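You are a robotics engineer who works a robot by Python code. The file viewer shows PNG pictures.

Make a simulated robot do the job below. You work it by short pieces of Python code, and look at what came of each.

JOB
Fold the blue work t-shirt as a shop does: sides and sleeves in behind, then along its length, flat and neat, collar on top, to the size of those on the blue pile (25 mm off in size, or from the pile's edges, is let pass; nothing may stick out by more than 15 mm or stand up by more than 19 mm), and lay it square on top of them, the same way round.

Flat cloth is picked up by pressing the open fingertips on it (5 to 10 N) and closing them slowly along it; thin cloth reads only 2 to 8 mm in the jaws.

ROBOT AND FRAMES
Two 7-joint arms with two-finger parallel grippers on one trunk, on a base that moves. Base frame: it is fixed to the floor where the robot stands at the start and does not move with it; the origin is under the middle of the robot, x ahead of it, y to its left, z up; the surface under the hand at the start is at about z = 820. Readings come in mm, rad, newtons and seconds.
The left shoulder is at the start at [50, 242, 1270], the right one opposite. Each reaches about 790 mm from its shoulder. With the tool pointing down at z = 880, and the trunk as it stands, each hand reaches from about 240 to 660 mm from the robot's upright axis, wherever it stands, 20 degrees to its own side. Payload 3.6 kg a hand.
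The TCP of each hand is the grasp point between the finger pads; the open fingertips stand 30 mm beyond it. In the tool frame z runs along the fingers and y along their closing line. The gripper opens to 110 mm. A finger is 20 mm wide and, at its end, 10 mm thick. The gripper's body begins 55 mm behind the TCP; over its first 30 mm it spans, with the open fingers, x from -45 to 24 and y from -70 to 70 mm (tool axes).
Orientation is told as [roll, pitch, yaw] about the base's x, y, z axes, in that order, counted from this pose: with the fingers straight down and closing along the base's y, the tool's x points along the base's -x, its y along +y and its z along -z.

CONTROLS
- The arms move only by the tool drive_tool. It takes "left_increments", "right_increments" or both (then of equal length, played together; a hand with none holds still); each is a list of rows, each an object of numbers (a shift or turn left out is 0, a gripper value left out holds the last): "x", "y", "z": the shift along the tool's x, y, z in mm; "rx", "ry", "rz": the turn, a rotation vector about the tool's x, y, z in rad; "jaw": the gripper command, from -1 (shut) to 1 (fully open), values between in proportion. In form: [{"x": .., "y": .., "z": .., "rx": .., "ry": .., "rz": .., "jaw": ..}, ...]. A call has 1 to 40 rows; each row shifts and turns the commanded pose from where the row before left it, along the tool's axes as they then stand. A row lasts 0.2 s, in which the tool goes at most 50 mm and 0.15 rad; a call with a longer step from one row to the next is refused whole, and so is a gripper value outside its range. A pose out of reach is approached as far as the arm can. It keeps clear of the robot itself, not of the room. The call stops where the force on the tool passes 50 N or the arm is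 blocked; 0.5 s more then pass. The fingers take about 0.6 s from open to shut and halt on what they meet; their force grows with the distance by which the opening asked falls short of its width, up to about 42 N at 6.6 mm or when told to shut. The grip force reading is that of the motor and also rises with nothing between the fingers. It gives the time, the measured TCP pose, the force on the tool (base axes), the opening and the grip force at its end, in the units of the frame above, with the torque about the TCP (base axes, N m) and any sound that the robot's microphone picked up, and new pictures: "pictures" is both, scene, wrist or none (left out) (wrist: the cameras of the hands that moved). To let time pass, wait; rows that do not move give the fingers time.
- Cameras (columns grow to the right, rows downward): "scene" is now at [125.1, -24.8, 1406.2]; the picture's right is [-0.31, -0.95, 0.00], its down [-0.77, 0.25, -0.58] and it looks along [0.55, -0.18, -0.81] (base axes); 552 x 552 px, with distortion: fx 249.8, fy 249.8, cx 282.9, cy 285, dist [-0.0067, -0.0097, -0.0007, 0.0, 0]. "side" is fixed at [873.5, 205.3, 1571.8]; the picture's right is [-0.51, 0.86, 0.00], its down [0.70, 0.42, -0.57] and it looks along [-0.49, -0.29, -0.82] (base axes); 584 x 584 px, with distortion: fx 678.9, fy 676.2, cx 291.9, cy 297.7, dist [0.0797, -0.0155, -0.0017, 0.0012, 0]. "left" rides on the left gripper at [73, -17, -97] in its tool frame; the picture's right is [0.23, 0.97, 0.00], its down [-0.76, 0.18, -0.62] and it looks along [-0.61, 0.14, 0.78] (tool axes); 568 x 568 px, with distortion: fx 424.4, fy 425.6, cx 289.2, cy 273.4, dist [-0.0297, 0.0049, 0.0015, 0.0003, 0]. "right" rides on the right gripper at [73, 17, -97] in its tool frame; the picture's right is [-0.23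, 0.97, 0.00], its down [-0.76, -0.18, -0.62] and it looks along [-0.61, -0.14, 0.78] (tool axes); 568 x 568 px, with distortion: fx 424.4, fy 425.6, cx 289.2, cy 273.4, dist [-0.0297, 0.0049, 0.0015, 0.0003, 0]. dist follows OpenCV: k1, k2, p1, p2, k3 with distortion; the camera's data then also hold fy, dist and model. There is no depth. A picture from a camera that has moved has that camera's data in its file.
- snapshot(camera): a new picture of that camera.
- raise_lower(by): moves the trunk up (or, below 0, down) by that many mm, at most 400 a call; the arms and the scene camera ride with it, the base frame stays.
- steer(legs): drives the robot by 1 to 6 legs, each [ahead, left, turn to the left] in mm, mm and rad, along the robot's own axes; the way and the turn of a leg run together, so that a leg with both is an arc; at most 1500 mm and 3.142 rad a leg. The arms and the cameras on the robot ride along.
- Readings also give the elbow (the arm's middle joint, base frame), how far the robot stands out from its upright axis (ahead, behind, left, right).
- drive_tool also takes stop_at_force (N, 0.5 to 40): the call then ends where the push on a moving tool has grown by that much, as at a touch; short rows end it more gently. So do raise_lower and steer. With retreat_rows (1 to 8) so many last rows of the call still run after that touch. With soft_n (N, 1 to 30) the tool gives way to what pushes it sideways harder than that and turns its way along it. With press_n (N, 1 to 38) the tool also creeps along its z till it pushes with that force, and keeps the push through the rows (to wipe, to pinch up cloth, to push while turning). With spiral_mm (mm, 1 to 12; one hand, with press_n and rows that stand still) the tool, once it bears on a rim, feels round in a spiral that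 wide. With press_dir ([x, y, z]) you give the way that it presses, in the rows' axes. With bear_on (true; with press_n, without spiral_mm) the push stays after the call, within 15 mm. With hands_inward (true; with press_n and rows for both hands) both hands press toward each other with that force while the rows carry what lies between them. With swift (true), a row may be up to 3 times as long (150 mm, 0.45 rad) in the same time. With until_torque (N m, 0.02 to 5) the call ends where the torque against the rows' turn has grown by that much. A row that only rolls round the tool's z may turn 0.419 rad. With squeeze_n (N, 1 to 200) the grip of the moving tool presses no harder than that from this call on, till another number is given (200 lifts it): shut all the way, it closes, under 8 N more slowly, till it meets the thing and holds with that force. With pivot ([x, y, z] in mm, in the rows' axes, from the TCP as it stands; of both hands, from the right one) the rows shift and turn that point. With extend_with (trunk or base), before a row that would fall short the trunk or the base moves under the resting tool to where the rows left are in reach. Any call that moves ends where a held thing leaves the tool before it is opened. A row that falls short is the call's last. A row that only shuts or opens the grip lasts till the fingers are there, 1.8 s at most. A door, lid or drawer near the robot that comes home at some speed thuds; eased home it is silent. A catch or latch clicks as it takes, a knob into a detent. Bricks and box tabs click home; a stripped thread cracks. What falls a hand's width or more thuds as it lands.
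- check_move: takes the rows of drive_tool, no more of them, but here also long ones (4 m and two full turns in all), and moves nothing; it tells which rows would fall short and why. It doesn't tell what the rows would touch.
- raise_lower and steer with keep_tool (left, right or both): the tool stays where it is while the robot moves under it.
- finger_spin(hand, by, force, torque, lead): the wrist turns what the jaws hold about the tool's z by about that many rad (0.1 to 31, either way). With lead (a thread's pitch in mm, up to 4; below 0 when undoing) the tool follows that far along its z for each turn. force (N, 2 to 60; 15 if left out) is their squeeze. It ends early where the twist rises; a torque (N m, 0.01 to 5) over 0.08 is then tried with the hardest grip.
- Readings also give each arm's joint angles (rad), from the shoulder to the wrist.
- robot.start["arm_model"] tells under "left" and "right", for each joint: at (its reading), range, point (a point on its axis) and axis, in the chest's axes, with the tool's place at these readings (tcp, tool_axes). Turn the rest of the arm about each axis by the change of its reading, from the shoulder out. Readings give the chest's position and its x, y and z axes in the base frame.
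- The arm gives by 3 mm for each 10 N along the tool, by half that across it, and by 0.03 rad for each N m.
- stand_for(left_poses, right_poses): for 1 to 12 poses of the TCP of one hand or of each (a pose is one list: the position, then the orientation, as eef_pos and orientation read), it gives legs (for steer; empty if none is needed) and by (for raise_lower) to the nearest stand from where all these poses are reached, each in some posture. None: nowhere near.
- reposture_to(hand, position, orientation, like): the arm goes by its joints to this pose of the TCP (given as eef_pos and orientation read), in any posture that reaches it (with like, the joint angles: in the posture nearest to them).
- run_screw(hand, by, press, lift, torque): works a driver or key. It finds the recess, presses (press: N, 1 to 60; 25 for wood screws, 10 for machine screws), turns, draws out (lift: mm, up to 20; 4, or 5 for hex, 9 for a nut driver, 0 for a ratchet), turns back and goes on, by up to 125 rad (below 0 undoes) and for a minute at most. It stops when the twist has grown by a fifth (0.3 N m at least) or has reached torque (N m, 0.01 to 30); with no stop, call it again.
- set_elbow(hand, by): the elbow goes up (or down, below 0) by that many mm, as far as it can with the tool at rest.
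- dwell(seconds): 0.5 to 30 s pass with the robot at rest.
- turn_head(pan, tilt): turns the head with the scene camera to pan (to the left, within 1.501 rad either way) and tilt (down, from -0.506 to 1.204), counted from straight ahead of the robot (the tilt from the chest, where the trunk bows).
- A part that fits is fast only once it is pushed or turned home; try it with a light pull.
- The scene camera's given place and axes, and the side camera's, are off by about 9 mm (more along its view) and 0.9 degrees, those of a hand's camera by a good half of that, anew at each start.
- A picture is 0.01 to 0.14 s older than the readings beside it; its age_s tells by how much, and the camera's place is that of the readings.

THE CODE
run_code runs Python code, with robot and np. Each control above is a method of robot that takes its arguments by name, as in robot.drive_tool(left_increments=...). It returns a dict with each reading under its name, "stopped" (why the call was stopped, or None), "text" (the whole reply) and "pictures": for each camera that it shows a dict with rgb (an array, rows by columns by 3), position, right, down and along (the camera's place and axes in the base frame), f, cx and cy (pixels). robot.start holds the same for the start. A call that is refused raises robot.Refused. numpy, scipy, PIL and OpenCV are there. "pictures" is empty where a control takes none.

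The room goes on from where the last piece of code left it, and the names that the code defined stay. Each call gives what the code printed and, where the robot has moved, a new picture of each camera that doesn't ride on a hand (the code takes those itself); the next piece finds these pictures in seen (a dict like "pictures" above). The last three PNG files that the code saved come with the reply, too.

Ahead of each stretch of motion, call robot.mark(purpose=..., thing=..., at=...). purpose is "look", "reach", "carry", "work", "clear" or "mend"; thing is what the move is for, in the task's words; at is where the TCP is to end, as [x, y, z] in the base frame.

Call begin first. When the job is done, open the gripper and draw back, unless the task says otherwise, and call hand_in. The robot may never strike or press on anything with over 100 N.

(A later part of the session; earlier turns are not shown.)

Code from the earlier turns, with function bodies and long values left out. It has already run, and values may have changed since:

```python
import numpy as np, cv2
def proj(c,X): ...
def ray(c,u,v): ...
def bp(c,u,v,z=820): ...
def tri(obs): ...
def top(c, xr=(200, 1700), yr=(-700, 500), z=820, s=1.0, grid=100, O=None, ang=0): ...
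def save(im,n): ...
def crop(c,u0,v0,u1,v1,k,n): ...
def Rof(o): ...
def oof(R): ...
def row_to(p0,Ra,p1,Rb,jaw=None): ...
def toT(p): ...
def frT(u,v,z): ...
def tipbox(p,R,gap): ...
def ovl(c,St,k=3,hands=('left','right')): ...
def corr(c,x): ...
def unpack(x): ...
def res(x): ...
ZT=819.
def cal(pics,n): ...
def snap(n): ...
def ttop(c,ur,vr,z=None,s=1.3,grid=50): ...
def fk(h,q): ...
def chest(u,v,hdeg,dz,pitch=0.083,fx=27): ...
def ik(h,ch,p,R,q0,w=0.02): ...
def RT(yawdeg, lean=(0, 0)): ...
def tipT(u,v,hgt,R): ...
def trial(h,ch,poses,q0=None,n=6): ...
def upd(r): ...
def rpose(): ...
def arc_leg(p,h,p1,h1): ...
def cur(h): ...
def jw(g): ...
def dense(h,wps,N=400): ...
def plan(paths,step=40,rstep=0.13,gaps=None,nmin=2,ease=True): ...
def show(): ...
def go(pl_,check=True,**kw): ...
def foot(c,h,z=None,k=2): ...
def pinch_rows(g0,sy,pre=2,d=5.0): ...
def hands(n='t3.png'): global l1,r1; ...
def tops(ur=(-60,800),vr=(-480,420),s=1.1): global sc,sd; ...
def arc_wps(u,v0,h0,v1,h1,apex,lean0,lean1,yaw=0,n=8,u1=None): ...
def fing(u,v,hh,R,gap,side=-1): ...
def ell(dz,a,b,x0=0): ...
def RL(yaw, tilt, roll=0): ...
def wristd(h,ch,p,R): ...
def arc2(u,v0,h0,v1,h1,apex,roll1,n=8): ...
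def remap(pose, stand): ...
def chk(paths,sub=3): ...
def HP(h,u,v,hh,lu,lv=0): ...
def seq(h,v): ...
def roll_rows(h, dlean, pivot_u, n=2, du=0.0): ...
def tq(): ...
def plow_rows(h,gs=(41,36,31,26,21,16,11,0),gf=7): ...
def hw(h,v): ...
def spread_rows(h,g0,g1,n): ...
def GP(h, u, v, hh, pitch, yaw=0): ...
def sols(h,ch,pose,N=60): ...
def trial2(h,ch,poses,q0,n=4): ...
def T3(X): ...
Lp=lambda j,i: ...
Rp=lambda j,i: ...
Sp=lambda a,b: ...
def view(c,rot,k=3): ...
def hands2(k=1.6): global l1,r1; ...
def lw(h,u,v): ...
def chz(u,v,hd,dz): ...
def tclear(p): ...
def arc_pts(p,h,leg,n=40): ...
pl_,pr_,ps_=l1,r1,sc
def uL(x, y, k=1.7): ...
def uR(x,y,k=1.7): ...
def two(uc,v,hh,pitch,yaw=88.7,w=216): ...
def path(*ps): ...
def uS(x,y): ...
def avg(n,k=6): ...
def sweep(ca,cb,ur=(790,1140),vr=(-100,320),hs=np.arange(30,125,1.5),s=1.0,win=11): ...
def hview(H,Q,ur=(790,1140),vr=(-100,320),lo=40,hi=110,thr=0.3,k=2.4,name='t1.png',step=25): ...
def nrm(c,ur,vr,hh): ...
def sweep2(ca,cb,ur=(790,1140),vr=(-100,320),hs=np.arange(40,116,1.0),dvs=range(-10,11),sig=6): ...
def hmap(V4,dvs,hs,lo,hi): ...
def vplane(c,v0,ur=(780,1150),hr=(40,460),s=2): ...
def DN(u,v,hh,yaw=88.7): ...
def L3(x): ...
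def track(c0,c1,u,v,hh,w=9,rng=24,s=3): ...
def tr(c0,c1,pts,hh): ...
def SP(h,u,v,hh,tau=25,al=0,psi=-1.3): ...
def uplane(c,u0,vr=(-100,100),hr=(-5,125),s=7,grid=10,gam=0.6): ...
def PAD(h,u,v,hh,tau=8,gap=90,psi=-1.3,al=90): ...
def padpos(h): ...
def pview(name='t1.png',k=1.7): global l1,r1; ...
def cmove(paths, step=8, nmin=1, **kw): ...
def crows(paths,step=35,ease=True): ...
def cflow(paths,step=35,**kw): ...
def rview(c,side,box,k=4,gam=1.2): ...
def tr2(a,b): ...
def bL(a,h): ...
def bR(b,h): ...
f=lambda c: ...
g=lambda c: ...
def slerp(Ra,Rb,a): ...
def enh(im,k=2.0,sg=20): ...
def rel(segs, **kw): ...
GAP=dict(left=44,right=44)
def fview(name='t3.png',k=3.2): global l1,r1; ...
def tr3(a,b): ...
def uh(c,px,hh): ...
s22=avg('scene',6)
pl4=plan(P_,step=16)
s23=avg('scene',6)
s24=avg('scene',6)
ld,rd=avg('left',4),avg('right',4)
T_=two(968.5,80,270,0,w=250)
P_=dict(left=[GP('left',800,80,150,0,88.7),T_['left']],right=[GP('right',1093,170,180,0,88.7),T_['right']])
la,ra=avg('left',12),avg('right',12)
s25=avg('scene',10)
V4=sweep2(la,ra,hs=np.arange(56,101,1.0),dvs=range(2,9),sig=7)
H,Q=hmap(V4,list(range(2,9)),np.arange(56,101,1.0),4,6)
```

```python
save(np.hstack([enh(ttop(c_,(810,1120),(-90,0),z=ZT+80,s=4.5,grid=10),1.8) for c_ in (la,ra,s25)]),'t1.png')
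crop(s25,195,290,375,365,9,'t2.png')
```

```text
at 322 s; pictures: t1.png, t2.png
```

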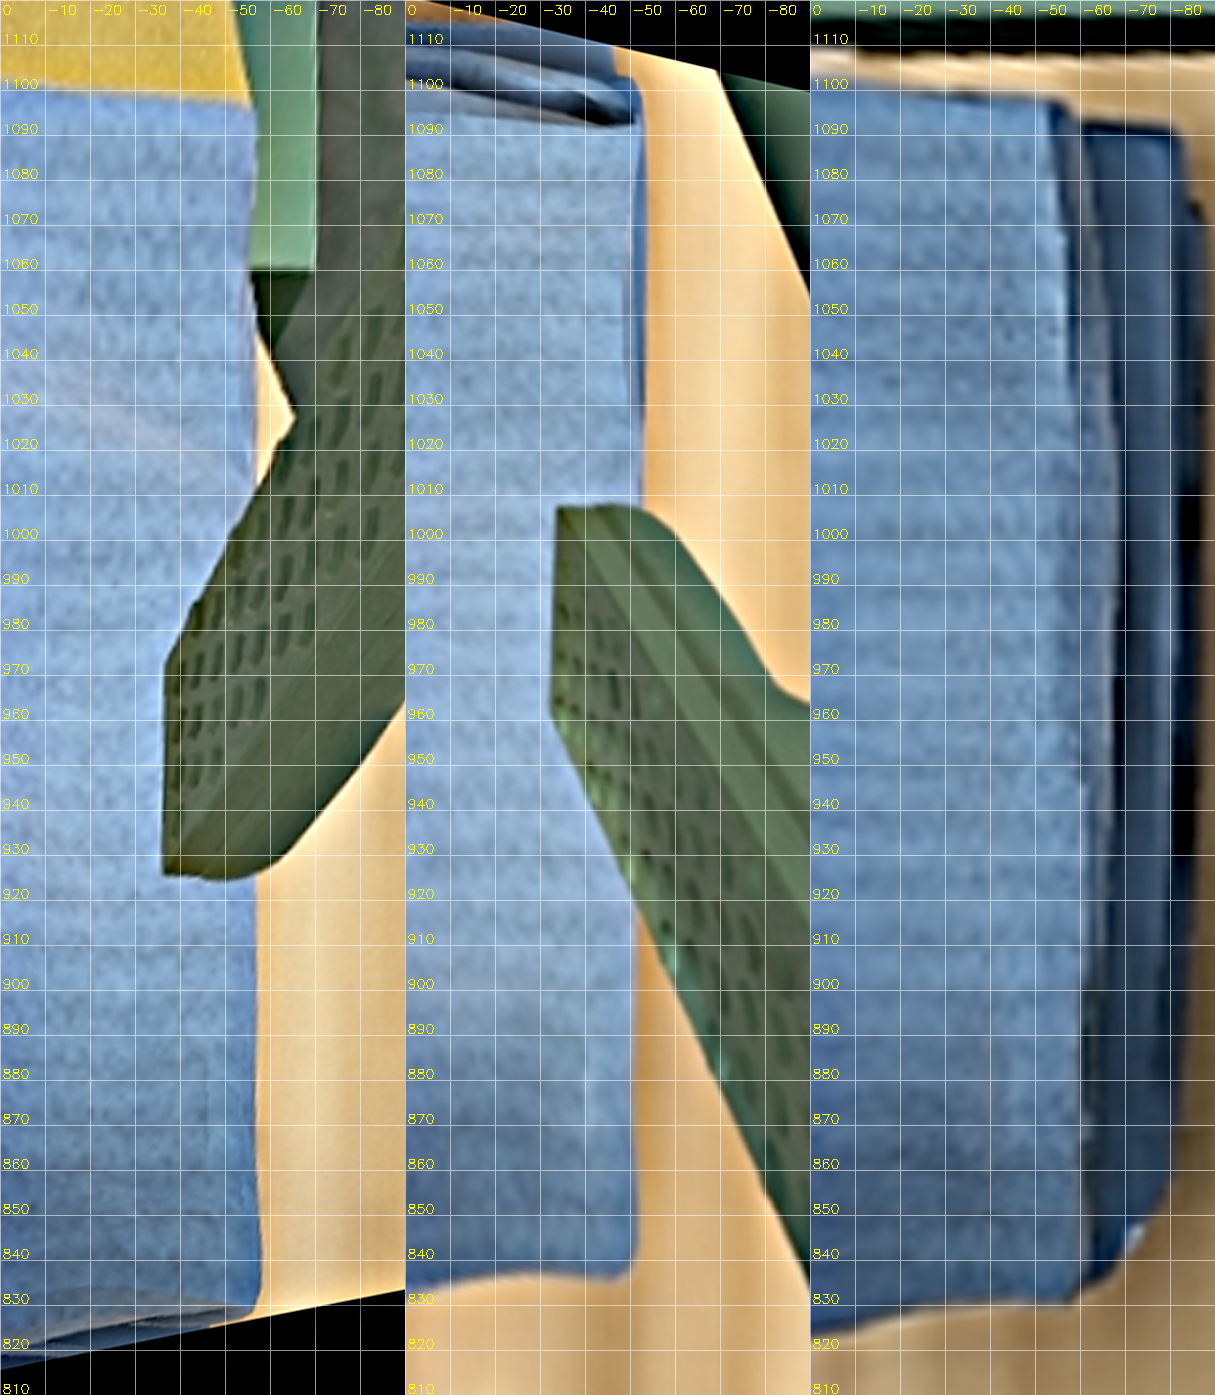

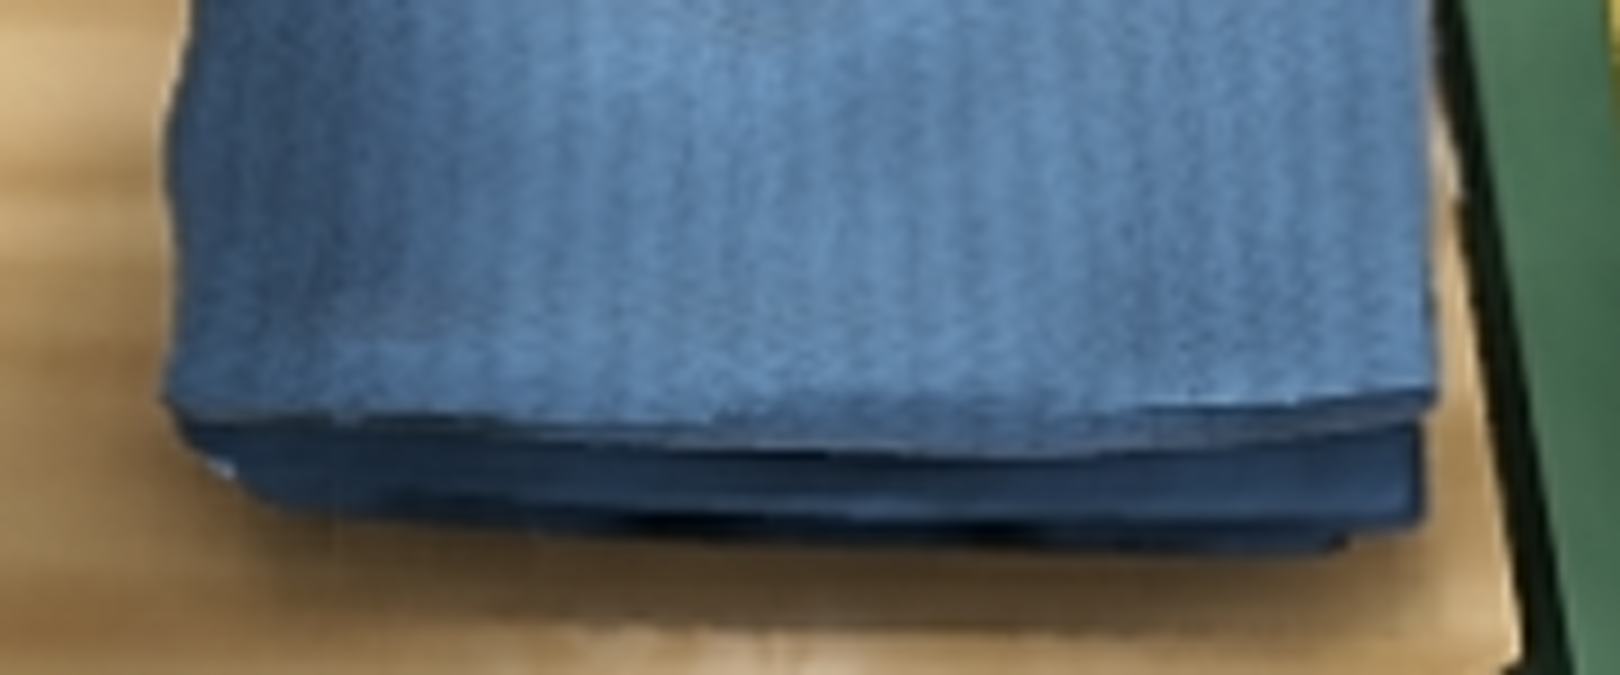

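```python
a_=ps_['rgb'][170:400,330:552]; b_=s25['rgb'][170:400,330:552]
save(cv2.resize(np.hstack([a_,b_]),None,fx=4,fy=4,interpolation=cv2.INTER_CUBIC),'t1.png')
print(np.round(np.array(ps_['position'])-np.array(s25['position']),1)); show()
# outline in the scene picture, on the plane of the edges
im=ttop(s25,(790,1140),(-110,320),z=ZT+71,s=2.4,grid=25); save(im,'t2.png')
```

```text
[ 0.3  0.  -0.2]
left tip [843.4  83.5] h 270.2 F [-0.4, -0.1, -0.3] gap 109.7 grip 0.1 q [ 1.62  0.54 -1.25  1.89  2.51 -2.38  0.64] elb [583. -10.] 1224.0
right tip [1093.    76.5] h 269.0 F [0.0, 0.1, -0.4] gap 109.9 grip 0.1 q [ 1.64  0.6  -1.26  1.95  2.51 -2.34  0.68] elb [1357.  -10.] 1227.9
stopped None t 321.6
at 322 s; pictures: t1.png, t2.png
```

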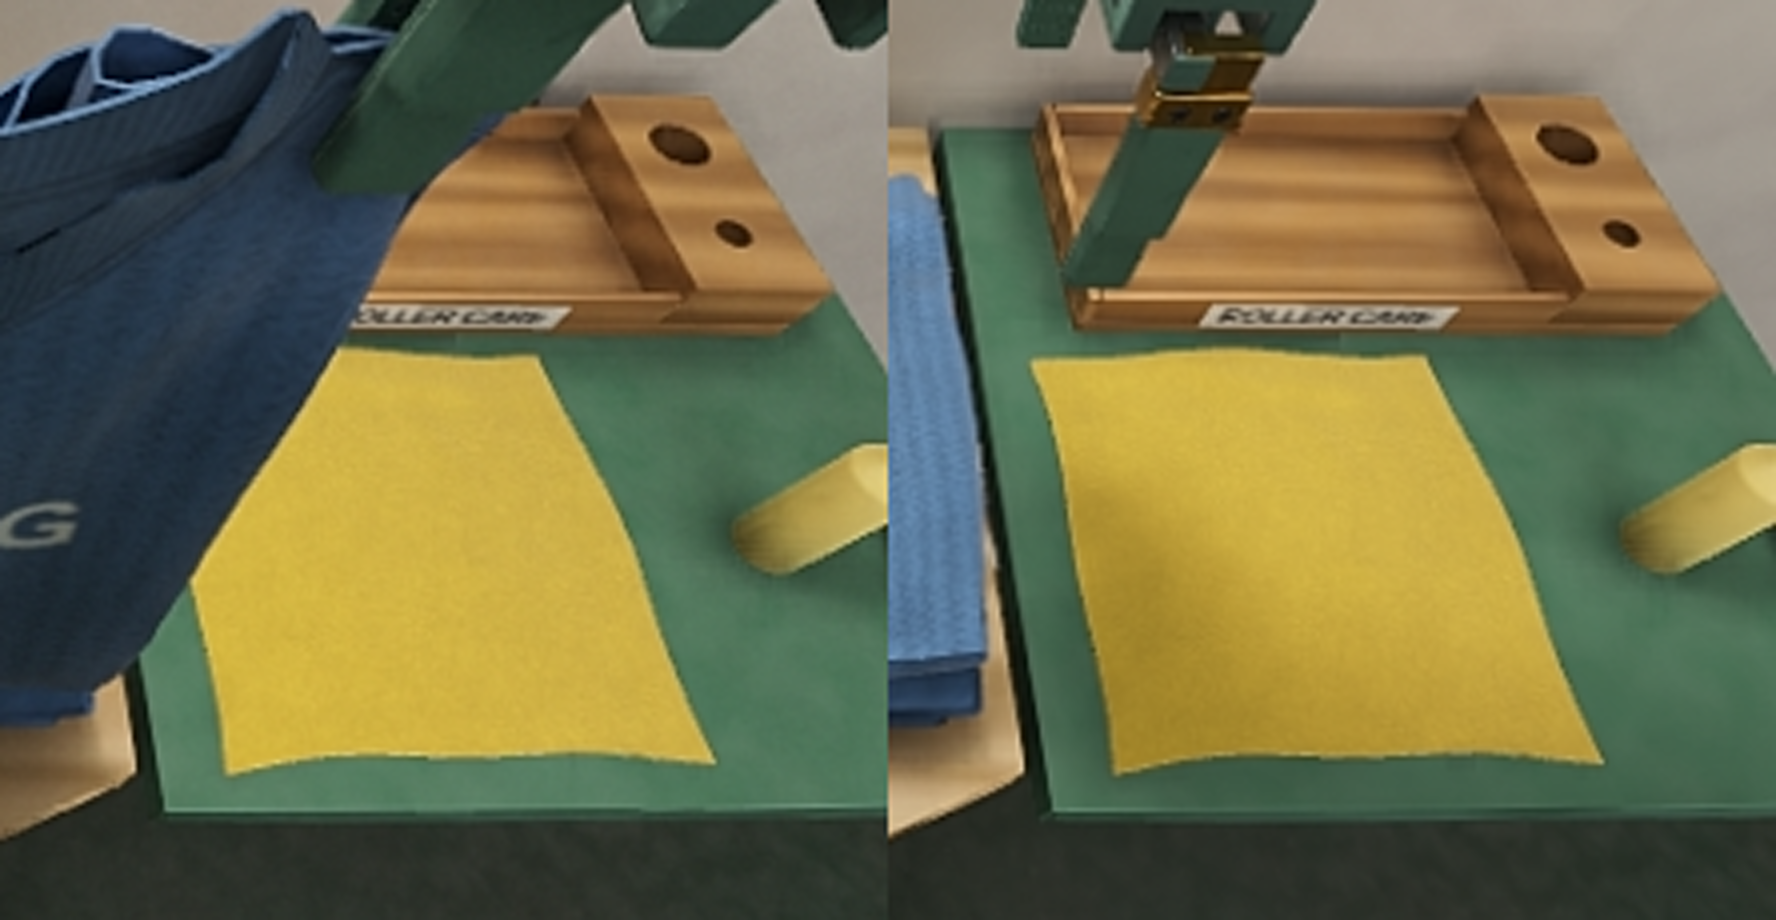

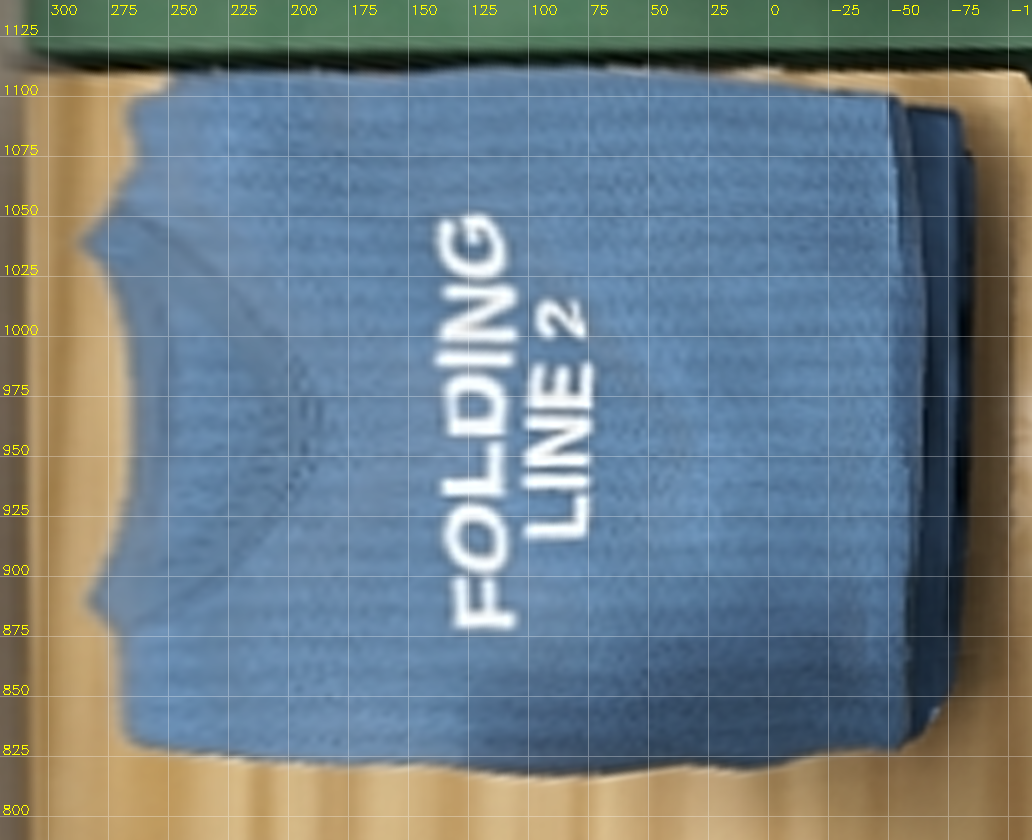

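Request:
hand_in()

```text
Handed in.
```

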